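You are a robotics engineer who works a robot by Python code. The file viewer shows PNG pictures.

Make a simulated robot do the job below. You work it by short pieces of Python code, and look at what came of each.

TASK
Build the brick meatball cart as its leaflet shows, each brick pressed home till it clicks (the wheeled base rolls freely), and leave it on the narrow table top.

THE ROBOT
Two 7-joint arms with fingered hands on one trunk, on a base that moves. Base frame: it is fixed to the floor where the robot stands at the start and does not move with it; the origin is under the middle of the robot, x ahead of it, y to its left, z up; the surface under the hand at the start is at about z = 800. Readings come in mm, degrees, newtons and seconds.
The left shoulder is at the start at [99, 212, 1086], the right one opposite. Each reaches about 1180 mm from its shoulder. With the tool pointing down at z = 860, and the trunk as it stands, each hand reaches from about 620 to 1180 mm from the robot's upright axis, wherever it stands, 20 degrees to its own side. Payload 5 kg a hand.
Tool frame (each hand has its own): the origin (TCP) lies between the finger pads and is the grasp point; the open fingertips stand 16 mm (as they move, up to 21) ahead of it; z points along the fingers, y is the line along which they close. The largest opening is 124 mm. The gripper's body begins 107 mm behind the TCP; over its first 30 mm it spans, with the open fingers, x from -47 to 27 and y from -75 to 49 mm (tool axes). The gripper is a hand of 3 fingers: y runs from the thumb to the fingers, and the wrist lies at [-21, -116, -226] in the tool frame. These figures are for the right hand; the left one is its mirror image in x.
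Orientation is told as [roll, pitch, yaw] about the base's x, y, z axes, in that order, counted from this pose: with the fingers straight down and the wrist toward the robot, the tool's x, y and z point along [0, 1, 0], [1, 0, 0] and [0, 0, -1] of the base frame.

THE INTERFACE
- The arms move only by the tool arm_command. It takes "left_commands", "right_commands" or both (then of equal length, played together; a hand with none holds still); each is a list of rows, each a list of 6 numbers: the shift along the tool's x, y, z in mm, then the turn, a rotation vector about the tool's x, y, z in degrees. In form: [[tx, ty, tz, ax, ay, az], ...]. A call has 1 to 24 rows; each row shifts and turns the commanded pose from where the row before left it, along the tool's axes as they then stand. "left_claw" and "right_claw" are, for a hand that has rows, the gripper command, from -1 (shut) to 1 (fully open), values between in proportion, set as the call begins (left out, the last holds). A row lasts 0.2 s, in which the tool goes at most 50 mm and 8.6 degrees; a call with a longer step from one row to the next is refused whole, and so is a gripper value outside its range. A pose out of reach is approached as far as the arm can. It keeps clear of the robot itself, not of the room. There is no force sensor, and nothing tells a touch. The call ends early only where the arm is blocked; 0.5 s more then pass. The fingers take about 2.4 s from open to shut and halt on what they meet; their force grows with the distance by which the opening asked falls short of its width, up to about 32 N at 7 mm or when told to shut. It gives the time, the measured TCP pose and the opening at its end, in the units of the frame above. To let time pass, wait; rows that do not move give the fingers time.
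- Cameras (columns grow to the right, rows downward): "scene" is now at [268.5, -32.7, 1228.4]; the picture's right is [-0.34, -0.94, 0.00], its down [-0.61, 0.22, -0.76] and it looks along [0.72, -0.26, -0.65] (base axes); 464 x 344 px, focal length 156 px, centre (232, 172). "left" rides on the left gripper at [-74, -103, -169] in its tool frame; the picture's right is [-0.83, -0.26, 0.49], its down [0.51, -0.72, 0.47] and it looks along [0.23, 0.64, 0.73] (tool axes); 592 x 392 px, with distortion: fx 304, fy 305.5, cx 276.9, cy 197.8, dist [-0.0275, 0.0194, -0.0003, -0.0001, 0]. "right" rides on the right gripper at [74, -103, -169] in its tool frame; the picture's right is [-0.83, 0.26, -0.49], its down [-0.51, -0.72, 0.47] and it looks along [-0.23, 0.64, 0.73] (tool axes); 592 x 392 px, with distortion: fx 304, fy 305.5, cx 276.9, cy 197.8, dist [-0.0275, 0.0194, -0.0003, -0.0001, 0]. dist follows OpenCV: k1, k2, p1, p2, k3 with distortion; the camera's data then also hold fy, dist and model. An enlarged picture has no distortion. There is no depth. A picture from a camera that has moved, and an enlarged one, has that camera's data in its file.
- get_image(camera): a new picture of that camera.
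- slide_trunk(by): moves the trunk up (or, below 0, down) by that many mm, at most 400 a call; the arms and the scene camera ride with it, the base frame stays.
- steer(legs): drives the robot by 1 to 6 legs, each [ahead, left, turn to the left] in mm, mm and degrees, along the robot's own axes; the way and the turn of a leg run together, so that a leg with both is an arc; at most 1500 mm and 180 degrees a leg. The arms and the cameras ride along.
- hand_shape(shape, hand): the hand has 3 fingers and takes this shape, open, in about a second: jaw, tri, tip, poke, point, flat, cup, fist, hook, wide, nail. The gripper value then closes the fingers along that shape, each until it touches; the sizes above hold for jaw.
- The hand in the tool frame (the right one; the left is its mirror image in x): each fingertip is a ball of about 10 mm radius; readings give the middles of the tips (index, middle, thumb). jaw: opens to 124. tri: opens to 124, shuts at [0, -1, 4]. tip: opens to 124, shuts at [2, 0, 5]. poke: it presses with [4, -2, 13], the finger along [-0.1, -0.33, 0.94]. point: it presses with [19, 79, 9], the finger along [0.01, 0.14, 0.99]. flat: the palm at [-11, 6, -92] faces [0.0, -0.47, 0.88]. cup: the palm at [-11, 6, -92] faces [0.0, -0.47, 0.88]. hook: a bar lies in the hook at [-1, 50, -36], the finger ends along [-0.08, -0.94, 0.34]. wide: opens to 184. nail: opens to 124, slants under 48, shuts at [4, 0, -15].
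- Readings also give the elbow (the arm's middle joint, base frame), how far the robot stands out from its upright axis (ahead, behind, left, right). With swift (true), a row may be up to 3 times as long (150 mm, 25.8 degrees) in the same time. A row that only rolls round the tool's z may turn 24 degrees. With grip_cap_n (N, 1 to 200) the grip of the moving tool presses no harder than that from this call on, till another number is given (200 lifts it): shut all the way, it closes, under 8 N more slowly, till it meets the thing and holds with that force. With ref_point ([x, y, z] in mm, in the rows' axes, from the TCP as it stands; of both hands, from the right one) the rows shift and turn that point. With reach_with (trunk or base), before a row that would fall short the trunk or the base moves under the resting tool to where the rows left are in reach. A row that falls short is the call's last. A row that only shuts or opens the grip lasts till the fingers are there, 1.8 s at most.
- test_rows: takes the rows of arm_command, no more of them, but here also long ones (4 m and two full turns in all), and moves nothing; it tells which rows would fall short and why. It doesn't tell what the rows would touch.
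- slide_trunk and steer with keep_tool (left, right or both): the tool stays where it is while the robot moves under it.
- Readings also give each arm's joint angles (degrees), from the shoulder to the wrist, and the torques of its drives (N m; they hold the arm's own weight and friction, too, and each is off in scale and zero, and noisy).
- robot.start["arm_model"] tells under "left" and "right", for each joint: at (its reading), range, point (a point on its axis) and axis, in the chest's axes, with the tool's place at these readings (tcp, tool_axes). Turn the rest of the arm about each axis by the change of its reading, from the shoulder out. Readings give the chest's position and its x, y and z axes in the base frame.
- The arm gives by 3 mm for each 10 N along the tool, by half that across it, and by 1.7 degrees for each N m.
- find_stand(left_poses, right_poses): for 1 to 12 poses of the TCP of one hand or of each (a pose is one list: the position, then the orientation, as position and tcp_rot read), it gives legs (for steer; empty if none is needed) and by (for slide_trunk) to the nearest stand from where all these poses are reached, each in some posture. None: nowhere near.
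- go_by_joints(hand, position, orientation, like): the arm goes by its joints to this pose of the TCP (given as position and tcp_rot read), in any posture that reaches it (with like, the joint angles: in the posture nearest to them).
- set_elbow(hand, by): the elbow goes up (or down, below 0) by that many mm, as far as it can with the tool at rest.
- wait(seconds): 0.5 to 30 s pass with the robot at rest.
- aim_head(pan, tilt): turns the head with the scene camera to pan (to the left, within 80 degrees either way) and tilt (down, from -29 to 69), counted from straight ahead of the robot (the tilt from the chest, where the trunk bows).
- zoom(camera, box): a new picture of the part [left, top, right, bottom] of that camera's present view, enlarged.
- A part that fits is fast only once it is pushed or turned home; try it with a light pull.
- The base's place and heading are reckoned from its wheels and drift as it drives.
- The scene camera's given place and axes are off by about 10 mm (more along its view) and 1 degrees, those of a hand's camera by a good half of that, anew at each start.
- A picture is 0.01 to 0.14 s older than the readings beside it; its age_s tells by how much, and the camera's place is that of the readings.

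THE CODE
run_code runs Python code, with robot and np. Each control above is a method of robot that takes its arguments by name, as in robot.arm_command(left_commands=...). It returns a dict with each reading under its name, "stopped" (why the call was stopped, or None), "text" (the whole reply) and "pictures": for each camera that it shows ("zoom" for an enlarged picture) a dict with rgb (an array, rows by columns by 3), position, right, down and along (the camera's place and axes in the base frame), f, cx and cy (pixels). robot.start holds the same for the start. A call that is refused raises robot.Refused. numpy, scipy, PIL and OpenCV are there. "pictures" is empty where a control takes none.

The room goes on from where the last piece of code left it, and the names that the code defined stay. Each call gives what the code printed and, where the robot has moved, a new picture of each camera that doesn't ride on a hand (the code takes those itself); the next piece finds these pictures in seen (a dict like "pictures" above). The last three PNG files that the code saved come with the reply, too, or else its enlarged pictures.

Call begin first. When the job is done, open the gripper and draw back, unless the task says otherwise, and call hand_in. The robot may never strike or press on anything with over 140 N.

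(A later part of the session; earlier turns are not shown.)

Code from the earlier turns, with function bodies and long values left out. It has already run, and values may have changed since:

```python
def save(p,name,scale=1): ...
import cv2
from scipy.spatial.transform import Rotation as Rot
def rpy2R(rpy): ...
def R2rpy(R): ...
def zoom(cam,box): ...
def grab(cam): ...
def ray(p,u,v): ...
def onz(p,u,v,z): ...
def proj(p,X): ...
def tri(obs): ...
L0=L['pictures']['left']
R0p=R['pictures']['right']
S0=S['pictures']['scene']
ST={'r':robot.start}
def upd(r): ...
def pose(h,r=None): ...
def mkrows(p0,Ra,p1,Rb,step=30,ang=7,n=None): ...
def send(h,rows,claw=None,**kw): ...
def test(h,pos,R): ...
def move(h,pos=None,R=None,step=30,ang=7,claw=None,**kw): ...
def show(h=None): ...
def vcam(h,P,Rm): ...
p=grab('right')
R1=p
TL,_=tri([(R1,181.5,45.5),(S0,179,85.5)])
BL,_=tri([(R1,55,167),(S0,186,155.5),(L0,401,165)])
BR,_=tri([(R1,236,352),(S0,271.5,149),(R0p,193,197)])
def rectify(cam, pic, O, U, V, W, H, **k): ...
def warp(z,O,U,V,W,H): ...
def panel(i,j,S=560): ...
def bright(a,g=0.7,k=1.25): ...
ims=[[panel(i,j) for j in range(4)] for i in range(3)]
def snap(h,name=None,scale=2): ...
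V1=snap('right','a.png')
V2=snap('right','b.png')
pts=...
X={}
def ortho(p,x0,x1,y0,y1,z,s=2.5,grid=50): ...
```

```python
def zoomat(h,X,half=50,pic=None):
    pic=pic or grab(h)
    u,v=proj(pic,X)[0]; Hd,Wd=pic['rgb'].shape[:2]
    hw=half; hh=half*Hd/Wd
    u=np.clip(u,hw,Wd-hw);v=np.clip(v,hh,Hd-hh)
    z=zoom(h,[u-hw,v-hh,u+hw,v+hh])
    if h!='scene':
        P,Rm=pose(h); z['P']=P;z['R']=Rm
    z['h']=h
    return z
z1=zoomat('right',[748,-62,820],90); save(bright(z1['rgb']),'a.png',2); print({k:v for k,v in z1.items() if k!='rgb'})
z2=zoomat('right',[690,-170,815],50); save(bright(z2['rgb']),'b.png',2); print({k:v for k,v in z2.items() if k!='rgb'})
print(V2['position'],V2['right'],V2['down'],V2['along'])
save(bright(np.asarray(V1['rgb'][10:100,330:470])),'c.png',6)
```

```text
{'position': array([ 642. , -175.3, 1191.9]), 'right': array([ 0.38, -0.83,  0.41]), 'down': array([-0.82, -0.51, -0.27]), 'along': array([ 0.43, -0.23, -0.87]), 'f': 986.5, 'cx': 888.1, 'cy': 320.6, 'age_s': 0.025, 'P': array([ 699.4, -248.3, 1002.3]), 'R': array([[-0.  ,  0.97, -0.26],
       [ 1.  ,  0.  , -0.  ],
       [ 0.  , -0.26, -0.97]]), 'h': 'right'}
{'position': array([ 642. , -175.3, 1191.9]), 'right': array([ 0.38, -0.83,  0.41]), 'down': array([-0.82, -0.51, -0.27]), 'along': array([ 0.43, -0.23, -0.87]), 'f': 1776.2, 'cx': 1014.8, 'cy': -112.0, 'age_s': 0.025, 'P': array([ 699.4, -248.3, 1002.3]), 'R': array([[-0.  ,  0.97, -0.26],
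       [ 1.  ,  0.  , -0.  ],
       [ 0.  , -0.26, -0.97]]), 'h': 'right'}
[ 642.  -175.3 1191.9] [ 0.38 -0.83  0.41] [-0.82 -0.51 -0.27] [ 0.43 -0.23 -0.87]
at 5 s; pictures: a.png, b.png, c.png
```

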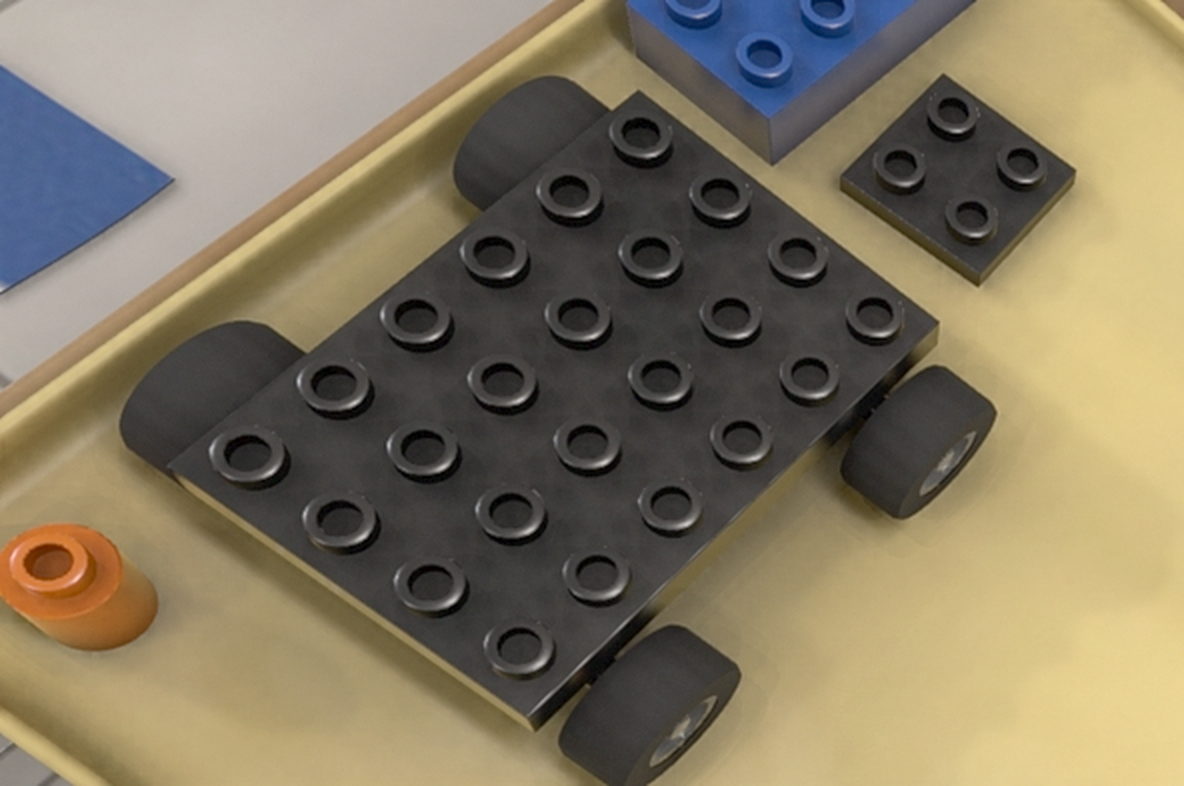

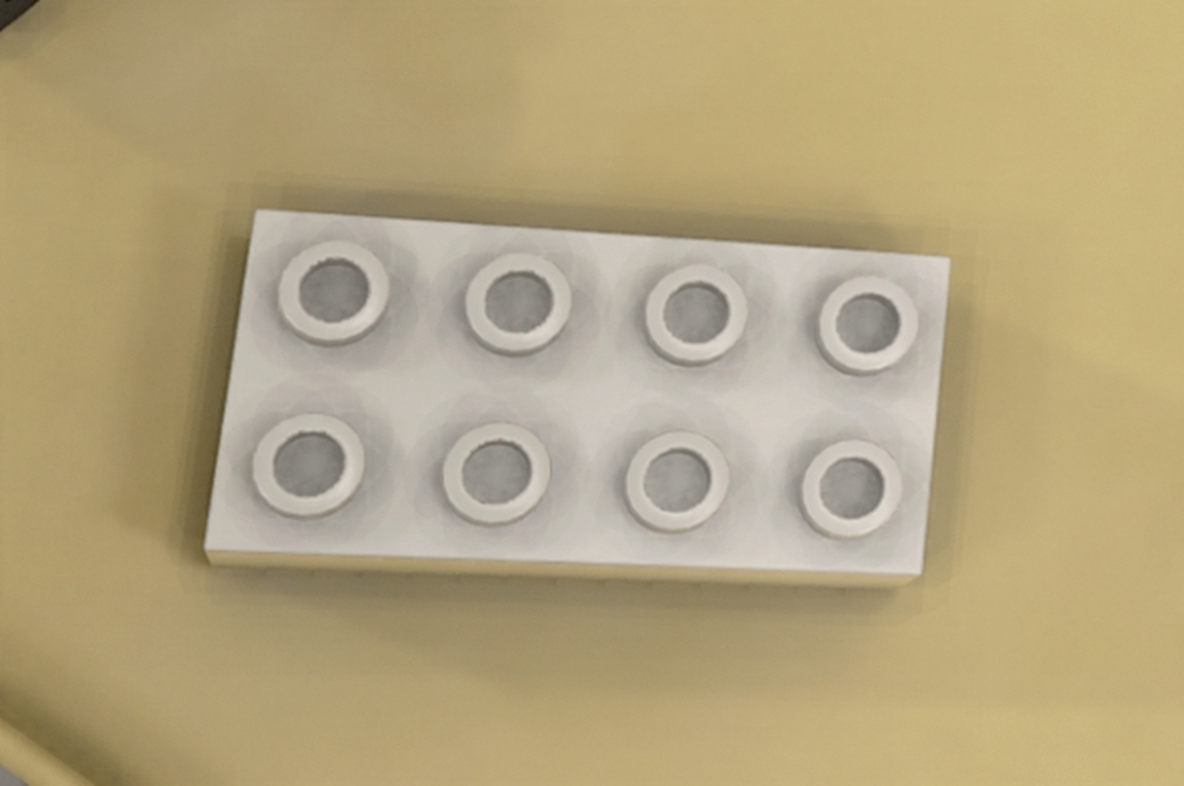

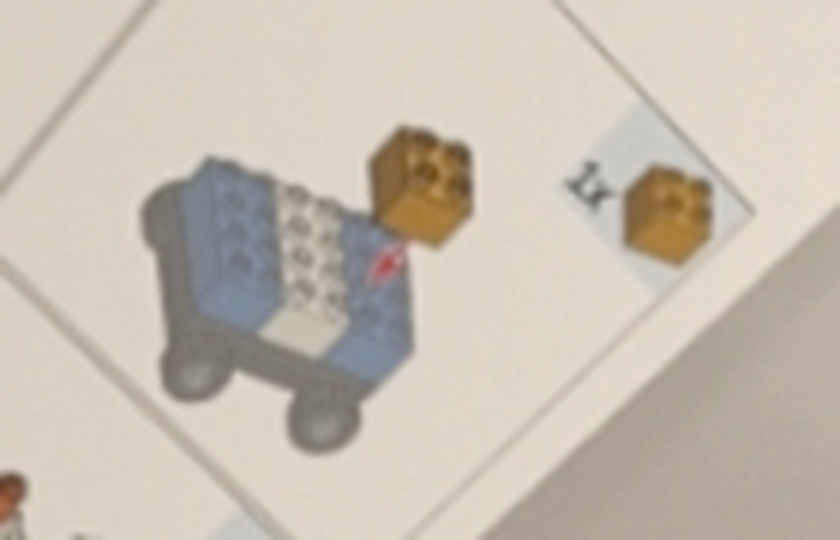

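```python
src=r'''
from scipy.optimize import least_squares
from scipy.ndimage import map_coordinates, gaussian_filter
PITCH=16.0; HS=3.4; RO=4.75; RI=3.0; GAP=0.1
def Tm(p,R=None,yaw=None):
    T=np.eye(4);T[:3,3]=p
    if R is not None:T[:3,:3]=R
    if yaw is not None:T[:3,:3]=Rot.from_euler('z',yaw,degrees=True).as_matrix()
    return T
def inv(T): return np.linalg.inv(T)
def app(T,X): return np.asarray(X,float)@T[:3,:3].T+T[:3,3]
def dT(v):
    return Tm(v[:3],Rot.from_rotvec(np.radians(v[3:6])).as_matrix())
def desc(T):
    e=Rot.from_matrix(T[:3,:3]).as_euler('xyz',degrees=True)
    return 'p=%s rpy=%s'%(np.round(T[:3,3],2).tolist(),np.round(e,2).tolist())
def mk(nx,ny,h,kind='box',bottom=True):
    # origin: bottom centre. rows: X, tangent, n1, n2, tag
    E=[];a=nx*PITCH/2-GAP;b=ny*PITCH/2-GAP
    def line(p,q,n1,n2,tag=0):
        p=np.array(p,float);q=np.array(q,float);Ln=np.linalg.norm(q-p);n=max(2,int(Ln/1.5))
        for s in (np.arange(n)+.5)/n:
            if min(s,1-s)*Ln>0.8:E.append(np.r_[p+s*(q-p),(q-p)/Ln,n1,n2,tag])
    def circ(c,r,n,tag,side=False):
        for t in np.arange(n)*2*np.pi/n:
            d=np.array([np.cos(t),np.sin(t),0]);E.append(np.r_[np.array(c)+r*d,[-d[1],d[0],0],(d if side else [0,0,1]),(d if side else [0,0,1]),tag])
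    Z=[0,0,1]
    studs=[[(i-(nx-1)/2)*PITCH,(j-(ny-1)/2)*PITCH,h] for i in range(nx) for j in range(ny)]
    box=(np.array([-a,-b,0]),np.array([a,b,h]))
    if kind=='box':
        for s in (1,-1):
            line([s*a,-b,h],[s*a,b,h],[s,0,0],Z);line([-a,s*b,h],[a,s*b,h],[0,s,0],Z)
            if bottom:
                line([s*a,-b,0],[s*a,b,0],[s,0,0],[0,0,-1],3);line([-a,s*b,0],[a,s*b,0],[0,s,0],[0,0,-1],3)
            for t in (1,-1): line([s*a,t*b,0],[s*a,t*b,h],[s,0,0],[0,t,0])
    if kind=='slope': # studs on +x column, slope toward -x
        studs=[s for s in studs if s[0]>0];h0=SLH;ns=np.array([-(h-h0),0,a]);ns=ns/np.linalg.norm(ns)
        line([a,-b,h],[a,b,h],[1,0,0],Z);line([0,-b,h],[0,b,h],ns,Z);line([-a,-b,h0],[-a,b,h0],ns,[-1,0,0])
        for s in (1,-1):
            line([0,s*b,h],[a,s*b,h],[0,s,0],Z);line([0,s*b,h],[-a,s*b,h0],[0,s,0],ns)
            line([s*a,-b,0],[s*a,b,0],[s,0,0],[0,0,-1],3);line([-a,s*b,0],[a,s*b,0],[0,s,0],[0,0,-1],3)
            line([a,s*b,0],[a,s*b,h],[1,0,0],[0,s,0])
        box=(np.array([0,-b,0]),np.array([a,b,h]))
    if kind=='round':
        circ([0,0,h],a,36,0);circ([0,0,0],a,36,3,True);box=(np.array([-5,-5,0]),np.array([5,5,h]))
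    for s in studs:
        circ(np.array(s)+[0,0,HS],RI,14,1);circ(np.array(s)+[0,0,HS],RO,16,2)
    return dict(E=np.array(E),box=box,studs=np.array(studs),h=h,kind=kind)
def vis(pic,M,T,occ=(),balls=(),tags=(0,1,3)):
    E=M['E'];E=E[np.isin(E[:,12],tags)];c=app(inv(T),pic['position']);v=c-E[:,:3];v/=np.linalg.norm(v,axis=1)[:,None]
    ok=np.maximum((v*E[:,6:9]).sum(1),(v*E[:,9:12]).sum(1))>0.08
    X=app(T,E[:,:3]);C=np.array(pic['position'],float)
    for Mo,To in occ:
        o=app(inv(To),X);d=app(inv(To),C)-o;lo=Mo['box'][0]+.3;hi=Mo['box'][1]-.3+np.array([0,0,HS*.7])
        with np.errstate(all='ignore'):
            t1=(lo-o)/d;t2=(hi-o)/d
        tn=np.minimum(t1,t2).max(1);tf=np.maximum(t1,t2).min(1);ok&=~((tn<tf)&(tf>0)&(tn<1))
    for b,r in balls:
        d=C-X;Ln=np.linalg.norm(d,axis=1);d=d/Ln[:,None];s=np.clip(((b-X)*d).sum(1),0,Ln)
        ok&=np.linalg.norm(X+d*s[:,None]-b,axis=1)>r
    # own studs hide edges
    for s in M['studs']:
        q=E[:,:3];low=q[:,2]<s[2]+HS-.1
        for zz in (s[2]+HS*.4,s[2]+HS):
            with np.errstate(all='ignore'): t=(zz-q[:,2])/v[:,2]
            ok&=~(low&(t>0)&(np.linalg.norm(q[:,:2]+v[:,:2]*t[:,None]-s[:2],axis=1)<RO+.3))
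    uv=proj(pic,X);H,W=pic['rgb'].shape[:2]
    ok&=(uv[:,0]>4)&(uv[:,0]<W-4)&(uv[:,1]>4)&(uv[:,1]<H-4)&(((X-C)@pic['along'])>0)
    if 'mask' in pic:
        ii=np.clip(uv.astype(int),0,[W-1,H-1]);ok&=~pic['mask'][ii[:,1],ii[:,0]]
    return E[ok]
def match(pic,E,T,rng_mm):
    if 'g' not in pic: pic['g']=gaussian_filter(np.sqrt(pic['rgb'].astype(np.float32)/255.),(0.8,0.8,0))
    X=app(T,E[:,:3]);uv=proj(pic,X);u2=proj(pic,app(T,E[:,:3]+.1*E[:,3:6]));t=u2-uv;t/=np.linalg.norm(t,axis=1)[:,None]+1e-9
    n=np.stack([-t[:,1],t[:,0]],1);sc=pic['f']/np.median((X-pic['position'])@pic['along'])
    r=max(2.,rng_mm*sc);s=np.arange(-r-1,r+1.01,.5);prof=0
    for o in (-1,0,1):
        Q=uv[:,None]+s[None,:,None]*n[:,None]+o*t[:,None]-.5
        prof=prof+np.stack([map_coordinates(pic['g'][...,c],[Q[...,1],Q[...,0]],order=1,mode='nearest') for c in range(3)],-1)/3
    g=np.linalg.norm(prof[:,4:]-prof[:,:-4],axis=2);s=s[2:-2]
    gw=g*np.exp(-.5*(s/r/1.0)**2);k=np.clip(gw.argmax(1),1,len(s)-2);i=np.arange(len(k))
    for _ in range(2): k=np.clip(k+(g[i,k+1]>g[i,k]).astype(int)-(g[i,k-1]>g[i,k]).astype(int),1,len(s)-2)
    a,b,c=g[i,k-1],g[i,k],g[i,k+1];ok=(b>0.025)&(b>=a)&(b>=c);off=s[k]+.5*np.clip(.5*(a-c)/(a-2*b+c-1e-9),-1,1)
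    return dict(X=E[ok,:3],uv=(uv+off[:,None]*n)[ok],n=n[ok],sc=sc,pic=pic,tag=E[ok,12],N=len(E))
def resid(m,T): return ((proj(m['pic'],app(T,m['X']))-m['uv'])*m['n']).sum(1)/m['sc']
def fit(pics,M,T,dof=(0,1,2,3,4,5),rngs=(2,1.2,.8,.5,.4),occ=(),balls=(),tags=(0,1,3),prior=None,quiet=False):
    if isinstance(pics,dict):pics=[pics]
    dof=list(dof);c=Tm([0,0,M['h']]);T0=T.copy()
    for rg in rngs:
        ms=[match(p,E,T,rg) for p in pics for E in [vis(p,M,T,occ,balls,tags)] if len(E)>3]
        def TT(x):
            v=np.zeros(6);v[dof]=x;return T@c@dT(v)@inv(c)
        def f(x):
            r=[resid(m,TT(x)) for m in ms]
            return np.concatenate(r+[x*0.01])
        s=least_squares(f,np.zeros(len(dof)),loss='cauchy',f_scale=max(.08,rg/4));T=TT(s.x)
    r=np.concatenate([resid(m,T) for m in ms]);N=sum(m['N'] for m in ms)
    info=dict(ms=ms,inl=float((abs(r)<.2).sum()/N),med=float(np.median(abs(r))),N=N)
    if not quiet: print('fit',desc(T),'N',N,'inl %.2f med %.3f'%(info['inl'],info['med']))
    return T,info
def coarse(pics,M,T,rxy=8,ryaw=6,rz=0,occ=(),balls=(),step=1.0,tags=(0,1,3)):
    if isinstance(pics,dict):pics=[pics]
    best=(-1,None);data=[]
    for p in pics:
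        E=vis(p,M,T,occ,balls,tags)
        if len(E)<4: continue
        sc=p['f']/((T[:3,3]-p['position'])@p['along'])
        g=gaussian_filter(np.sqrt(p['rgb'].astype(np.float32)/255.),(max(.7,.25*sc),)*2+(0,))
        gy,gx=np.gradient(g,axis=(0,1));data.append((p,E[::2],gx*sc,gy*sc))
    xs=np.arange(-rxy,rxy+.01,step);zs=np.arange(-rz,rz+.01,1.5) if rz else [0]
    G=np.array([[x,y,z] for x in xs for y in xs for z in zs])
    for yw in (np.arange(-ryaw,ryaw+.01,1.5) if ryaw else [0]):
        T1=T@Tm([0,0,0],yaw=yw);S=np.zeros(len(G))
        for p,E,gx,gy in data:
            X=app(T1,E[:,:3]);uv=proj(p,X);t=proj(p,app(T1,E[:,:3]+.1*E[:,3:6]))-uv;t/=np.linalg.norm(t,axis=1)[:,None]+1e-9
            Q=proj(p,(X[None]+(G@T[:3,:3].T)[:,None]).reshape(-1,3)).reshape(len(G),-1,2).astype(int);H,W=gx.shape[:2]
            u=np.clip(Q[...,0],0,W-1);v=np.clip(Q[...,1],0,H-1)
            gn=np.linalg.norm(-gx[v,u]*t[None,:,1,None]+gy[v,u]*t[None,:,0,None],axis=2)
            S+=np.minimum(gn,0.15).sum(1)
        k=S.argmax()
        if S[k]>best[0]:
            Tb=T1.copy();Tb[:3,3]+=T[:3,:3]@G[k];best=(S[k],Tb)
    return best[1]
def draw(pic,objs,scale=2,occ=(),balls=(),tags=(0,1,2,3),br=True):
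    im=cv2.resize(bright(pic['rgb']) if br else pic['rgb'],None,fx=scale,fy=scale,interpolation=cv2.INTER_CUBIC)
    cols=[(0,255,0),(255,0,255),(0,255,255),(255,255,0),(255,80,0)]
    for k,(M,T) in enumerate(objs):
        E=vis(pic,M,T,occ,balls,tags)
        if len(E):
            for u,v in proj(pic,app(T,E[:,:3]))*scale-.5: cv2.circle(im,(int(round(u*8)),int(round(v*8))),8,cols[k%5],-1,cv2.LINE_AA,3)
    return im
SLH=3.4
def models():
    return dict(base=mk(6,4,6.4,bottom=False),b24=mk(2,4,19.2),b22=mk(2,2,19.2),p22=mk(2,2,6.4),p44=mk(4,4,6.4),win=mk(1,4,38.4),slope=mk(2,4,19.2,'slope'),rnd=mk(1,1,19.2,'round'))
MOD=models()
'''
open('vis.py','w').write(src);exec(src)
import time;t0=time.time()
Tw=coarse(z2,MOD['b24'],Tm([689,-168,802],yaw=26),rxy=8);print(desc(Tw))
Tw,iw=fit(z2,MOD['b24'],Tw)
Tb=coarse(z1,MOD['base'],Tm([745,-67,823],yaw=-8),rxy=8);print(desc(Tb))
Tb,ib=fit(z1,MOD['base'],Tb)
save(draw(z2,[(MOD['b24'],Tw)]),'a.png');save(draw(z1,[(MOD['base'],Tb)]),'b.png');print(time.time()-t0)
```

```text
p=[688.98, -170.24, 802.0] rpy=[0.0, 0.0, 24.5]
fit p=[688.62, -170.68, 800.15] rpy=[0.01, 1.69, 24.44] N 290 inl 0.78 med 0.070
p=[745.42, -64.03, 823.0] rpy=[0.0, 0.0, -8.0]
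fit p=[744.39, -64.74, 826.51] rpy=[-0.42, 0.37, -8.17] N 544 inl 0.74 med 0.111
2.6682674884796143
at 5 s; pictures: a.png, b.png
```

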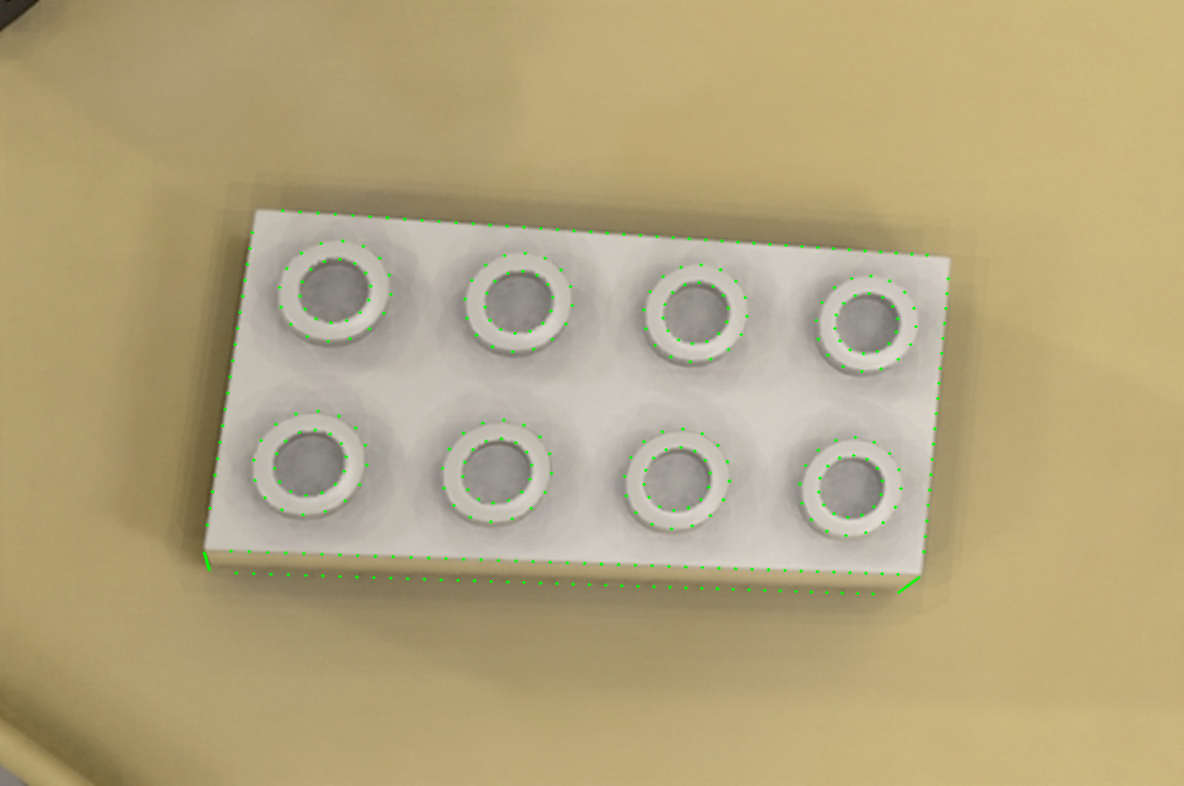

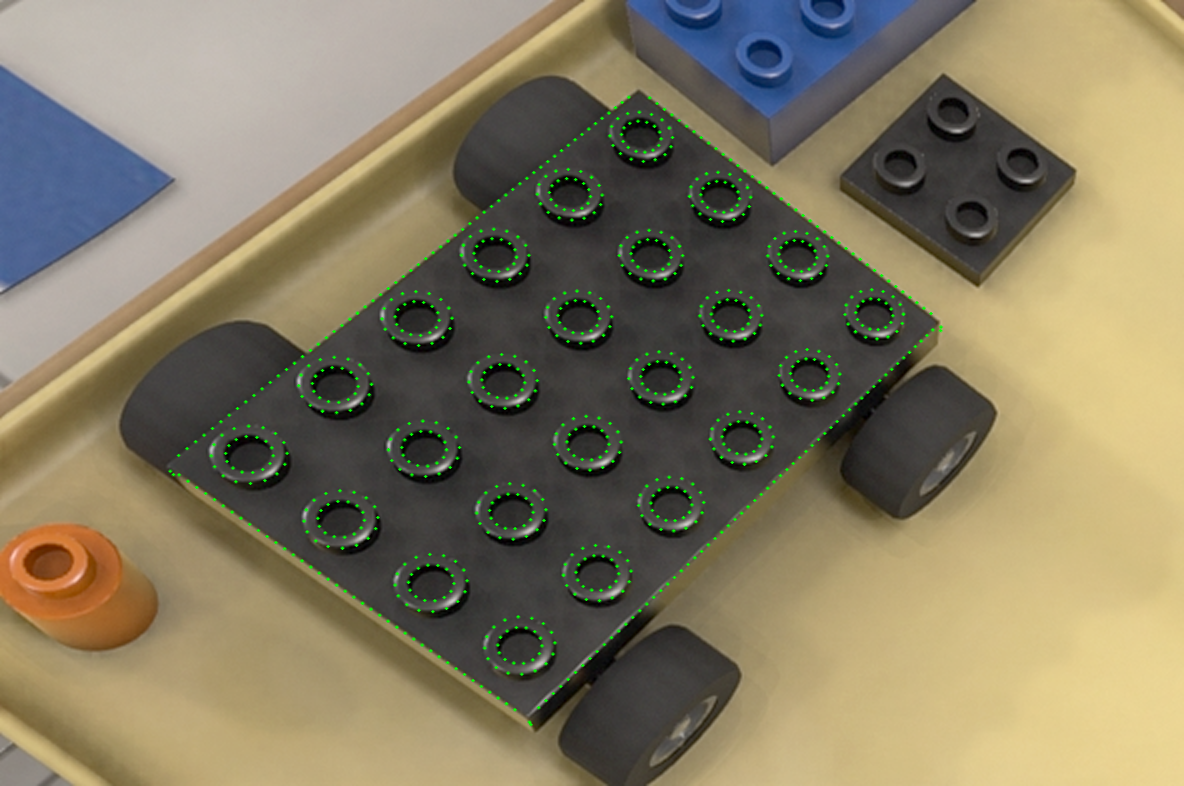

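```python
CMD={'left':pose('left',robot.start),'right':(np.array([700.1,-250,1000.9]),rpy2R([0,14.9,0]))}
def send(h,rows,claw=None,**kw):
    r=None
    for i in range(0,len(rows),24):
        a={h+'_commands':rows[i:i+24]}
        if claw is not None: a[h+'_claw']=float(claw)
        r=upd(robot.arm_command(**a,**kw))
        p,Rm=CMD[h]
        for w in rows[i:i+24]:
            p=p+Rm@np.array(w[:3]);Rm=Rm@Rot.from_rotvec(np.radians(w[3:])).as_matrix()
        CMD[h]=(p,Rm)
        if r.get('stopped'):
            print(r['text'][:600]); CMD[h]=pose(h); break
    return r
def move(h,pos=None,R=None,step=30,ang=7,claw=None,n=None,**kw):
    p0,Ra=CMD[h]
    if pos is None: pos=p0
    if R is None: R=Ra
    R=np.array(R,float)
    if R.shape==(3,): R=rpy2R(R)
    return send(h,mkrows(p0,Ra,pos,R,step,ang,n),claw,**kw)
def test(h,pos,R):
    p0,Ra=CMD[h]; R=np.array(R,float)
    if R.shape==(3,): R=rpy2R(R)
    t=robot.test_rows(**{h+'_commands':mkrows(p0,Ra,pos,R,n=8)})['text']
    return 'ok' if t.startswith('every row is in reach') else t
def err(h):
    p,Rm=pose(h);return np.r_[p-CMD[h][0],np.degrees(Rot.from_matrix(Rm@CMD[h][1].T).as_rotvec())]
def wait(s=0.5): return upd(robot.wait(seconds=s))
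print(err('right'));wait(1);print(err('right'));wait(1);print(err('right'),err('left'))
OBJ={'white':('b24',Tm([688.6,-170.7,801],yaw=24.4)),'base':('base',Tm([744.4,-64.7,826],yaw=-8.2)),
'green':('p44',Tm([737,-268,801],yaw=-4)),'yellow':('b22',Tm([652,-275,801],yaw=-33)),'grey':('b22',Tm([815,-245,801],yaw=-9)),
'blueB':('b24',Tm([763,-398,801],yaw=-5)),'blueA':('b24',Tm([842,-47,801],yaw=82)),'black':('p22',Tm([826,-84,801],yaw=-3)),
'winA':('win',Tm([737,-335,801],yaw=82)),'winB':('win',Tm([620,-390,801],yaw=-25)),'redA':('slope',Tm([820,-319,801],yaw=-16)),'redB':('slope',Tm([676,-380,801],yaw=198)),'orange':('rnd',Tm([680,-21,801]))}
save(draw(V2,[(MOD[m],T) for m,T in OBJ.values()],tags=(0,3)),'a.png');save(draw(V1,[(MOD[m],T) for m,T in OBJ.values()],tags=(0,3)),'b.png')
for P,rpy in (([700,-330,950],[0,0,0]),([700,-330,950],[0,0,45]),([700,-300,950],[0,10,80]),([680,-250,950],[0,0,-30]),([700,-200,950],[0,0,0])): print(test('right',P,rpy))
```

```text
[-0.7  1.7  1.4  0.  -0.1  0.1]
[-2.1   0.6   1.    0.29 -0.1   0.02]
[-2.1   0.6   1.    0.19 -0.1   0.05] [0.  0.1 0.1 0.  0.  0. ]
ok
ok
ok
ok
ok
at 7 s; pictures: scene, a.png, b.png
```

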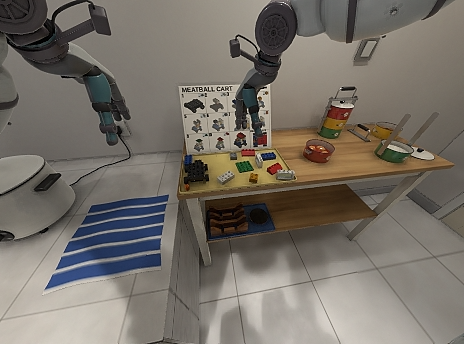

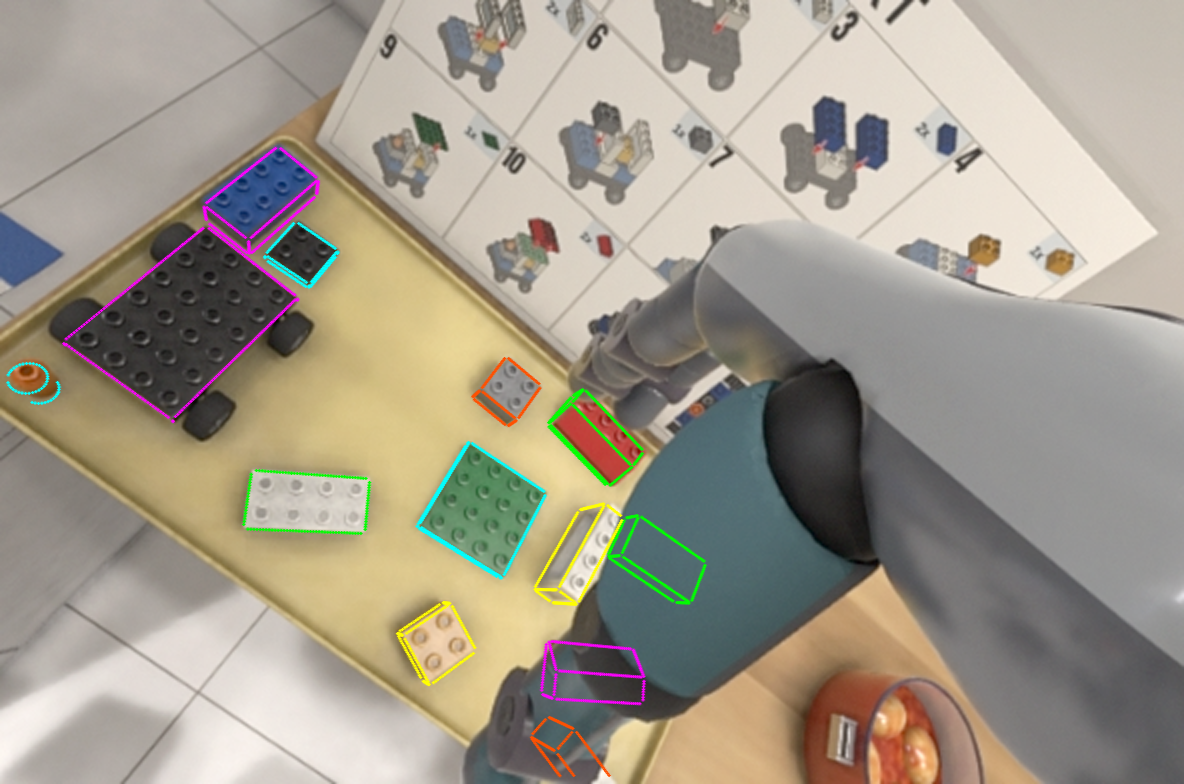

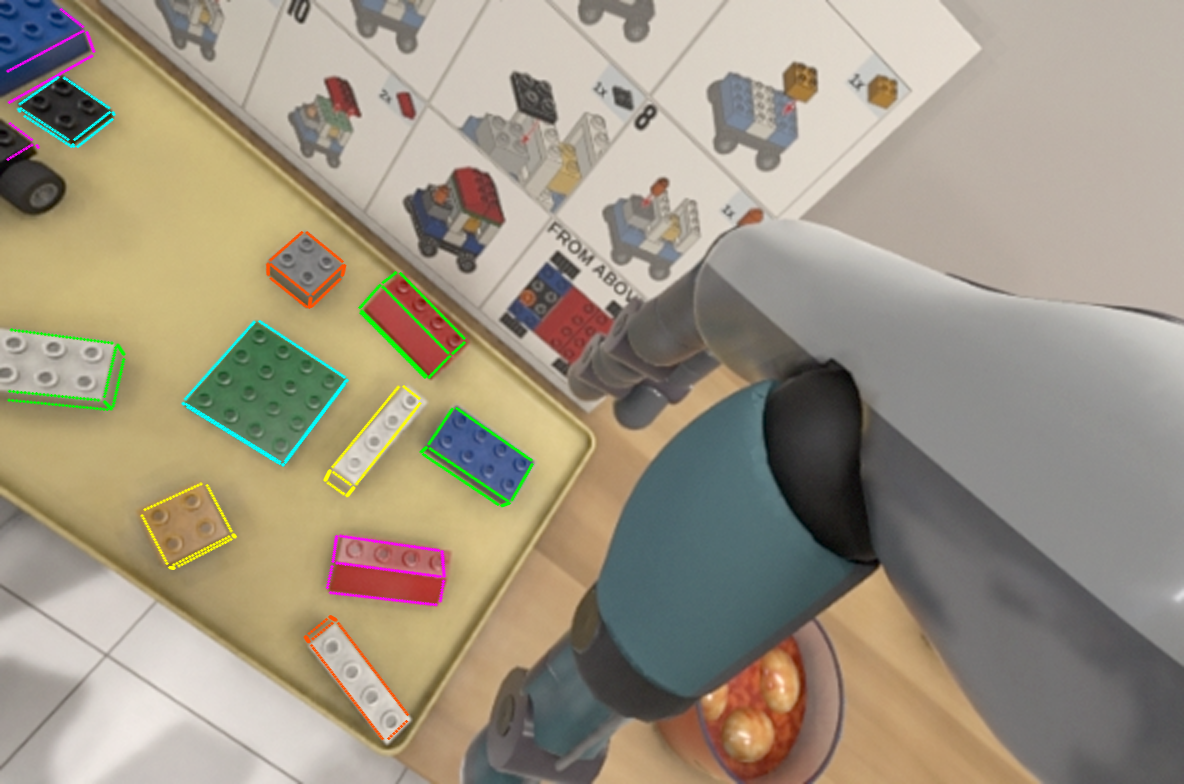

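```python
OBJ['redB']=('slope',Tm([676,-380,801],yaw=18))
def camT(p):
    Rm=np.stack([p['right'],p['down'],p['along']],1);u,s,vt=np.linalg.svd(Rm);return Tm(p['position'],u@vt)
def toolT(h): return Tm(*pose(h))
for h in ('left','right'):
    p=grab(h);C=inv(toolT(h))@camT(p);print(h,np.array2string(C[:3].T,precision=4))
def handmask(p):
    im=p['rgb'].astype(int);return None
CAL=[]
def collect(h,names):
    wait(0.8)
    full=grab(h);rec=dict(h=h,full=full,T=toolT(h),z={})
    for nm in names:
        m,T=OBJ[nm];M=MOD[m]
        lo,hi=M['box'];lo=lo.copy();lo[0]=-hi[0]
        cs=app(T,[[x,y,z] for x in (lo[0],hi[0]) for y in (lo[1],hi[1]) for z in (0,hi[2])]);uv=proj(full,cs)
        a=uv.min(0)-6;b=uv.max(0)+6
        if (a<0).any() or b[0]>592 or b[1]>392 or ((cs-full['position'])@full['along']).min()<0: continue
        u,v=(a+b)/2
        uu=u if h=='right' else 2*276.9-u
        if v>100 and uu>(300 if v<260 else 300-(v-260)*.75)-(b[0]-a[0])/2+5: continue
        half=max(50,(b[0]-a[0])/2,(b[1]-a[1])/2*592/392)
        rec['z'][nm]=zoomat(h,cs.mean(0),half,full)
    CAL.append(rec);print(h,desc(rec['T']),err(h),list(rec['z']));return rec
collect('right',OBJ)
for P,rpy in (([700,-330,950],[0,0,0]),([700,-330,950],[0,0,45]),([700,-300,950],[0,10,80])):
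    move('right',P,rpy);collect('right',OBJ)
save(np.vstack([np.hstack([draw(c['full'],[(MOD[m],T) for m,T in OBJ.values()],1,tags=(0,)) for c in CAL[i:i+2]]) for i in (0,2)]),'a.png')
```

```text
left [[  -0.8297   -0.2622    0.4929]
 [   0.5078   -0.7212    0.4711]
 [   0.2319    0.6412    0.7315]
 [ -75.4    -104.7    -168.5   ]]
right [[  -0.8295    0.2616   -0.4935]
 [  -0.5075   -0.722     0.4703]
 [  -0.2333    0.6406    0.7316]
 [  73.8937 -104.839  -169.5976]]
right p=[698.0, -249.4, 1001.9] rpy=[-165.2, -0.19, 90.05] [-2.1   0.6   1.    0.19 -0.1   0.05] ['white', 'base', 'green', 'yellow', 'grey', 'blueA', 'black', 'orange']
right p=[699.3, -329.4, 950.6] rpy=[179.9, -0.1, 90.1] [-0.7  0.6  0.6  0.1 -0.1  0.1] ['green', 'yellow', 'grey', 'black', 'winA', 'redA']
right p=[700.1, -330.2, 950.0] rpy=[179.9, 0.1, 135.3] [ 0.1  -0.2   0.    0.   -0.14  0.3 ] ['white', 'base', 'green', 'yellow', 'grey', 'blueA', 'black', 'orange']
right p=[698.6, -299.3, 949.6] rpy=[-170.3, 0.3, 170.35] [-1.4   0.7  -0.4   0.25 -0.34  0.35] ['white', 'green', 'yellow', 'orange']
at 17 s; pictures: scene, a.png
```

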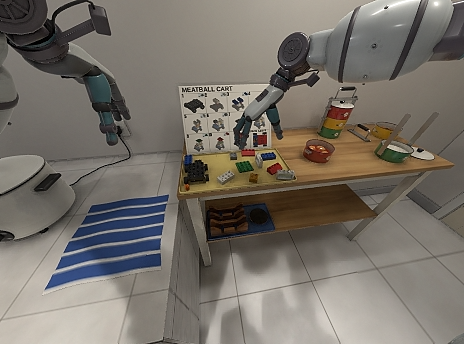

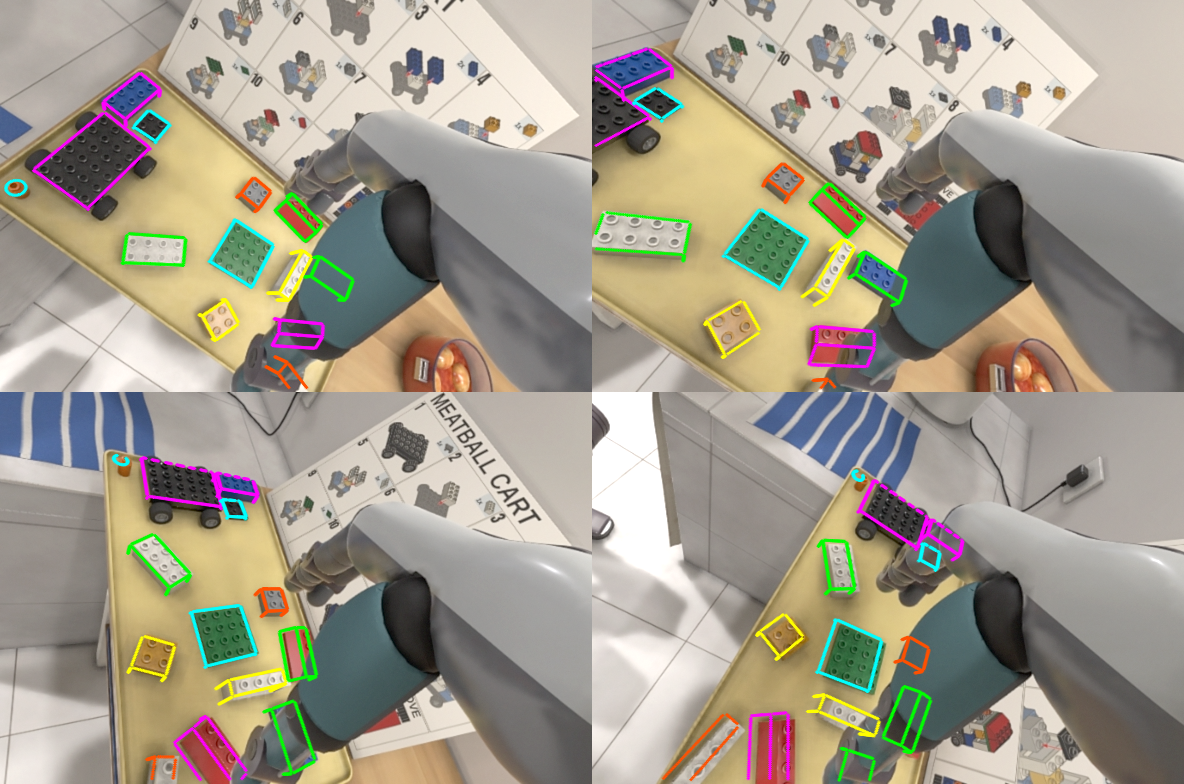

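```python
for P,rpy in (([700,-420,950],[0,15,40]),([720,-430,960],[0,10,0]),([680,-250,950],[0,0,-30]),([700,-170,940],[0,0,0]),([720,-190,930],[0,0,30])):
    t=test('right',P,rpy)
    if t!='ok': print(t);continue
    move('right',P,rpy);collect('right',OBJ)
for c in CAL:
    C=inv(c['T'])@camT(c['full']);print(desc(C))
print(ST['r']['text'])
```

```text
right p=[699.8, -419.2, 946.3] rpy=[-165.0, -0.19, 130.15] [-0.2   0.8  -3.7   0.15  0.12  0.15] ['white', 'green', 'yellow', 'grey', 'blueB', 'winA', 'winB', 'redB']
right p=[718.8, -428.9, 958.9] rpy=[-170.1, 0.0, 90.6] [-1.2  1.1 -1.1  0.  -0.1  0.6] ['green', 'grey', 'blueB', 'winA', 'redA', 'redB']
right p=[679.2, -250.3, 949.0] rpy=[179.8, 0.1, 60.5] [-0.8  -0.3  -1.   -0.19 -0.12  0.5 ] ['white', 'green', 'grey', 'black', 'winA', 'redA']
right p=[699.1, -170.6, 938.7] rpy=[179.7, 0.0, 90.1] [-0.9 -0.6 -1.3  0.  -0.3  0.1] ['white', 'base', 'blueA', 'black', 'orange']
right p=[718.6, -189.2, 930.6] rpy=[179.5, 0.0, 120.3] [-1.4   0.8   0.6   0.25 -0.43  0.3 ] ['white', 'base', 'blueA', 'black', 'orange']
p=[73.89, -104.84, -169.6] rpy=[32.73, 29.57, 162.5]
p=[74.08, -104.18, -168.55] rpy=[32.85, 29.44, 162.51]
p=[75.2, -103.54, -168.61] rpy=[32.7, 29.58, 162.47]
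p=[72.96, -105.43, -169.54] rpy=[32.68, 29.52, 162.66]
p=[73.79, -104.41, -169.09] rpy=[32.83, 29.48, 162.53]
p=[71.96, -102.87, -169.74] rpy=[32.87, 29.38, 162.61]
p=[74.17, -103.36, -169.49] rpy=[32.72, 29.47, 162.39]
p=[74.28, -102.79, -168.14] rpy=[32.78, 29.48, 162.53]
p=[71.38, -104.04, -167.71] rpy=[32.6, 29.48, 162.42]
t: 28.6
left_position: [710.4, 110.3, 1057.5]
left_tcp_rot: [0.0, 0.0, 0.0]
left_opening: 123.6
left_shape: jaw
left_fingertips: [[-8.8, 70.8, 3.3], [15.6, 72.2, 4.6], [-0.4, -71.9, 2.2]]
left_joint angles: [110.6, 34.1, -43.3, 117.5, 54.9, -115.2, 57.5]
left_joint torques: [38.97, 0.08, 17.15, 1.23, -1.07, 0.77, 0.32]
left_elbow: [497.7, 457.1, 1001.1]
right_position: [718.6, -189.2, 930.6]
right_tcp_rot: [0.0, -0.5, 30.3]
right_opening: 123.7
right_shape: jaw
right_fingertips: [[9.0, 71.1, 4.2], [-16.6, 71.6, 5.6], [0.1, -71.4, 2.5]]
right_joint angles: [-8.9, 127.7, 42.8, 117.9, 88.6, -37.4, 33.9]
right_joint torques: [29.01, 13.2, 17.33, -5.62, -0.55, 0.81, 0.29]
right_elbow: [340.1, -574.6, 1286.0]
trunk travel left (down, up): [-275.0, 288.0]
robot x, y, heading: [-0.1, 3.7, 0.3]
stands out: [815.0, 297.0, 552.0, 671.0]
chest position: [81.4, 0.5, 1098.0]
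chest axes: [[0.8071, 0.0, -0.5905], [0.0, 1.0, 0.0], [0.5905, 0.0, 0.8071]]
head pan, tilt: [-19.8, 40.3]
at 29 s; pictures: scene, 150_zoom.png, 151_zoom.png, 152_zoom.png
```

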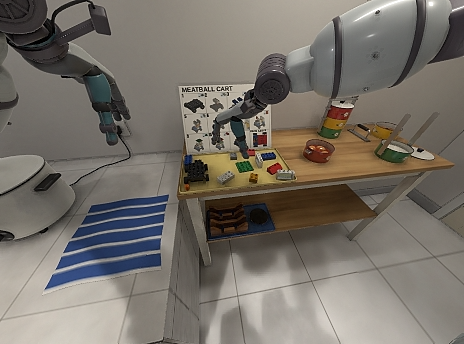

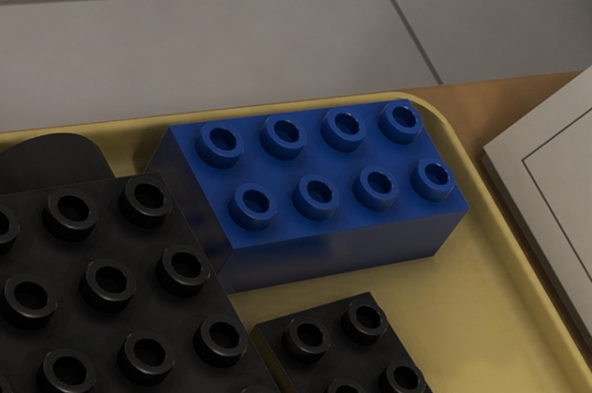

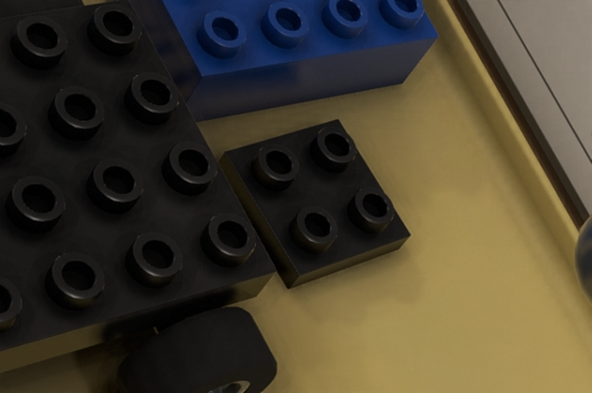

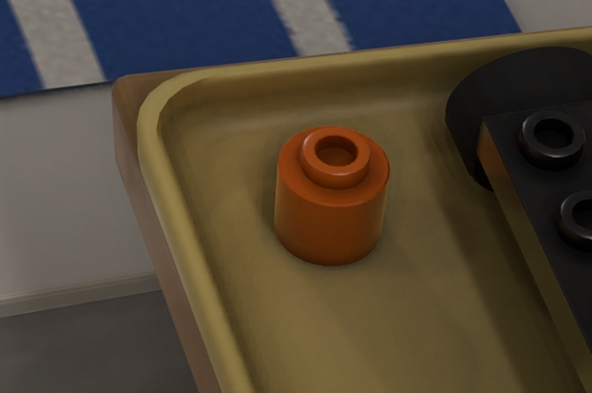

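```python
t0=time.time()
def others(nm): return [(MOD[m],T) for k,(m,T) in OBJ.items() if k!=nm]
for ci,c in enumerate(CAL):
    c['fit']={}
    for nm,z in c['z'].items():
        if nm=='orange': continue
        m,T=OBJ[nm]
        T1=coarse(z,MOD[m],T,rxy=7,ryaw=3,occ=others(nm))
        T1,inf=fit(z,MOD[m],T1,dof=(0,1,2,5),occ=others(nm),quiet=True)
        c['fit'][nm]=(T1,inf)
for nm in OBJ:
    for ci,c in enumerate(CAL):
        if nm in c['fit']: T1,inf=c['fit'][nm];print(nm,ci,desc(T1),'%.2f'%inf['inl'],inf['N'])
print(time.time()-t0)
```

```text
white 0 p=[687.07, -170.36, 800.94] rpy=[0.0, 0.0, 24.43] 0.93 230
white 2 p=[693.21, -169.59, 797.76] rpy=[0.0, 0.0, 24.55] 0.67 319
white 3 p=[696.52, -171.39, 799.73] rpy=[0.0, 0.0, 24.52] 0.66 319
white 4 p=[691.97, -169.45, 799.21] rpy=[0.0, 0.0, 24.42] 0.65 319
white 6 p=[688.55, -167.19, 799.56] rpy=[0.0, 0.0, 24.49] 0.89 290
white 7 p=[690.91, -170.13, 799.04] rpy=[0.0, 0.0, 24.45] 0.72 319
white 8 p=[691.81, -172.44, 800.34] rpy=[0.0, 0.0, 24.44] 0.72 290
base 0 p=[742.27, -64.67, 827.45] rpy=[0.0, 0.0, -8.2] 0.69 544
base 2 p=[747.5, -65.2, 825.87] rpy=[0.0, 0.0, -8.12] 0.52 518
base 7 p=[746.0, -63.86, 825.59] rpy=[0.0, 0.0, -8.21] 0.68 542
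base 8 p=[746.67, -67.0, 826.47] rpy=[0.0, 0.0, -8.21] 0.70 544
green 0 p=[735.56, -269.14, 800.41] rpy=[0.0, 0.0, -3.3] 0.81 470
green 1 p=[738.45, -267.54, 799.52] rpy=[0.0, 0.0, -3.37] 0.82 428
green 2 p=[740.52, -269.15, 801.38] rpy=[0.0, 0.0, -3.36] 0.81 470
green 3 p=[744.86, -270.42, 800.47] rpy=[0.0, 0.0, -3.46] 0.76 470
green 4 p=[740.58, -268.32, 799.18] rpy=[0.0, 0.0, -3.41] 0.72 470
green 5 p=[737.71, -267.98, 799.62] rpy=[0.0, 0.0, -3.44] 0.80 470
green 6 p=[737.1, -265.87, 799.41] rpy=[0.0, 0.0, -3.33] 0.79 470
yellow 0 p=[650.53, -275.18, 794.67] rpy=[0.0, 0.0, -33.34] 0.81 200
yellow 1 p=[653.22, -272.31, 799.11] rpy=[0.0, 0.0, -33.35] 0.74 171
yellow 2 p=[656.39, -272.91, 798.43] rpy=[0.0, 0.0, -33.43] 0.76 171
yellow 3 p=[659.64, -274.39, 799.41] rpy=[0.0, 0.0, -33.31] 0.86 171
yellow 4 p=[655.46, -272.35, 798.2] rpy=[0.0, 0.0, -33.54] 0.88 171
grey 0 p=[813.59, -245.19, 801.23] rpy=[0.0, 0.0, -12.48] 0.71 171
grey 1 p=[817.7, -243.91, 798.16] rpy=[0.0, 0.0, -12.24] 0.77 200
grey 2 p=[821.52, -244.42, 796.86] rpy=[0.0, 0.0, -12.09] 0.77 200
grey 4 p=[820.34, -243.67, 797.14] rpy=[0.0, 0.0, -12.33] 0.72 200
grey 5 p=[817.26, -243.55, 797.27] rpy=[0.0, 0.0, -12.35] 0.74 200
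grey 6 p=[816.61, -242.74, 797.53] rpy=[0.0, 0.0, -12.2] 0.67 200
blueB 4 p=[768.07, -398.86, 799.83] rpy=[0.0, 0.0, -6.22] 0.74 290
blueB 5 p=[765.23, -398.27, 800.18] rpy=[0.0, 0.0, -6.29] 0.77 290
blueA 0 p=[843.02, -43.87, 798.88] rpy=[0.0, 0.0, 80.41] 0.74 319
blueA 2 p=[848.07, -44.24, 798.39] rpy=[0.0, 0.0, 80.65] 0.50 266
blueA 7 p=[845.99, -43.95, 799.72] rpy=[0.0, 0.0, 80.45] 0.73 292
blueA 8 p=[849.27, -45.59, 796.71] rpy=[0.0, 0.0, 80.43] 0.60 287
black 0 p=[827.75, -82.84, 796.22] rpy=[0.0, 0.0, -5.12] 0.76 176
black 1 p=[831.55, -80.15, 795.56] rpy=[0.0, 0.0, -5.19] 0.61 176
black 2 p=[835.97, -79.14, 793.2] rpy=[0.0, 0.0, -5.09] 0.63 170
black 6 p=[828.7, -79.85, 797.34] rpy=[0.0, 0.0, -5.1] 0.77 176
black 7 p=[831.49, -83.19, 796.37] rpy=[0.0, 0.0, -5.14] 0.67 135
black 8 p=[833.9, -84.84, 795.31] rpy=[0.0, 0.0, -5.18] 0.58 176
winA 1 p=[738.91, -336.66, 795.35] rpy=[0.0, 0.0, 78.86] 0.58 269
winA 4 p=[743.19, -336.53, 797.9] rpy=[0.0, 0.0, 78.66] 0.73 269
winA 5 p=[740.4, -336.3, 798.33] rpy=[0.0, 0.0, 78.75] 0.64 269
winA 6 p=[739.63, -335.47, 798.3] rpy=[0.0, 0.0, 79.05] 0.74 269
winB 4 p=[622.48, -391.05, 800.33] rpy=[0.0, 0.0, -23.95] 0.89 152
redA 1 p=[821.57, -320.67, 801.25] rpy=[0.0, 0.0, -16.87] 0.68 258
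redA 5 p=[821.16, -321.52, 801.3] rpy=[0.0, 0.0, -16.82] 0.65 289
redA 6 p=[819.8, -317.91, 801.99] rpy=[0.0, 0.0, -16.89] 0.63 285
redB 4 p=[680.06, -382.19, 800.27] rpy=[0.0, 0.0, 17.13] 0.92 260
redB 5 p=[677.59, -381.72, 799.99] rpy=[0.0, 0.0, 17.01] 0.84 220
8.456844329833984
at 29 s; pictures: none, as the robot has not moved
```

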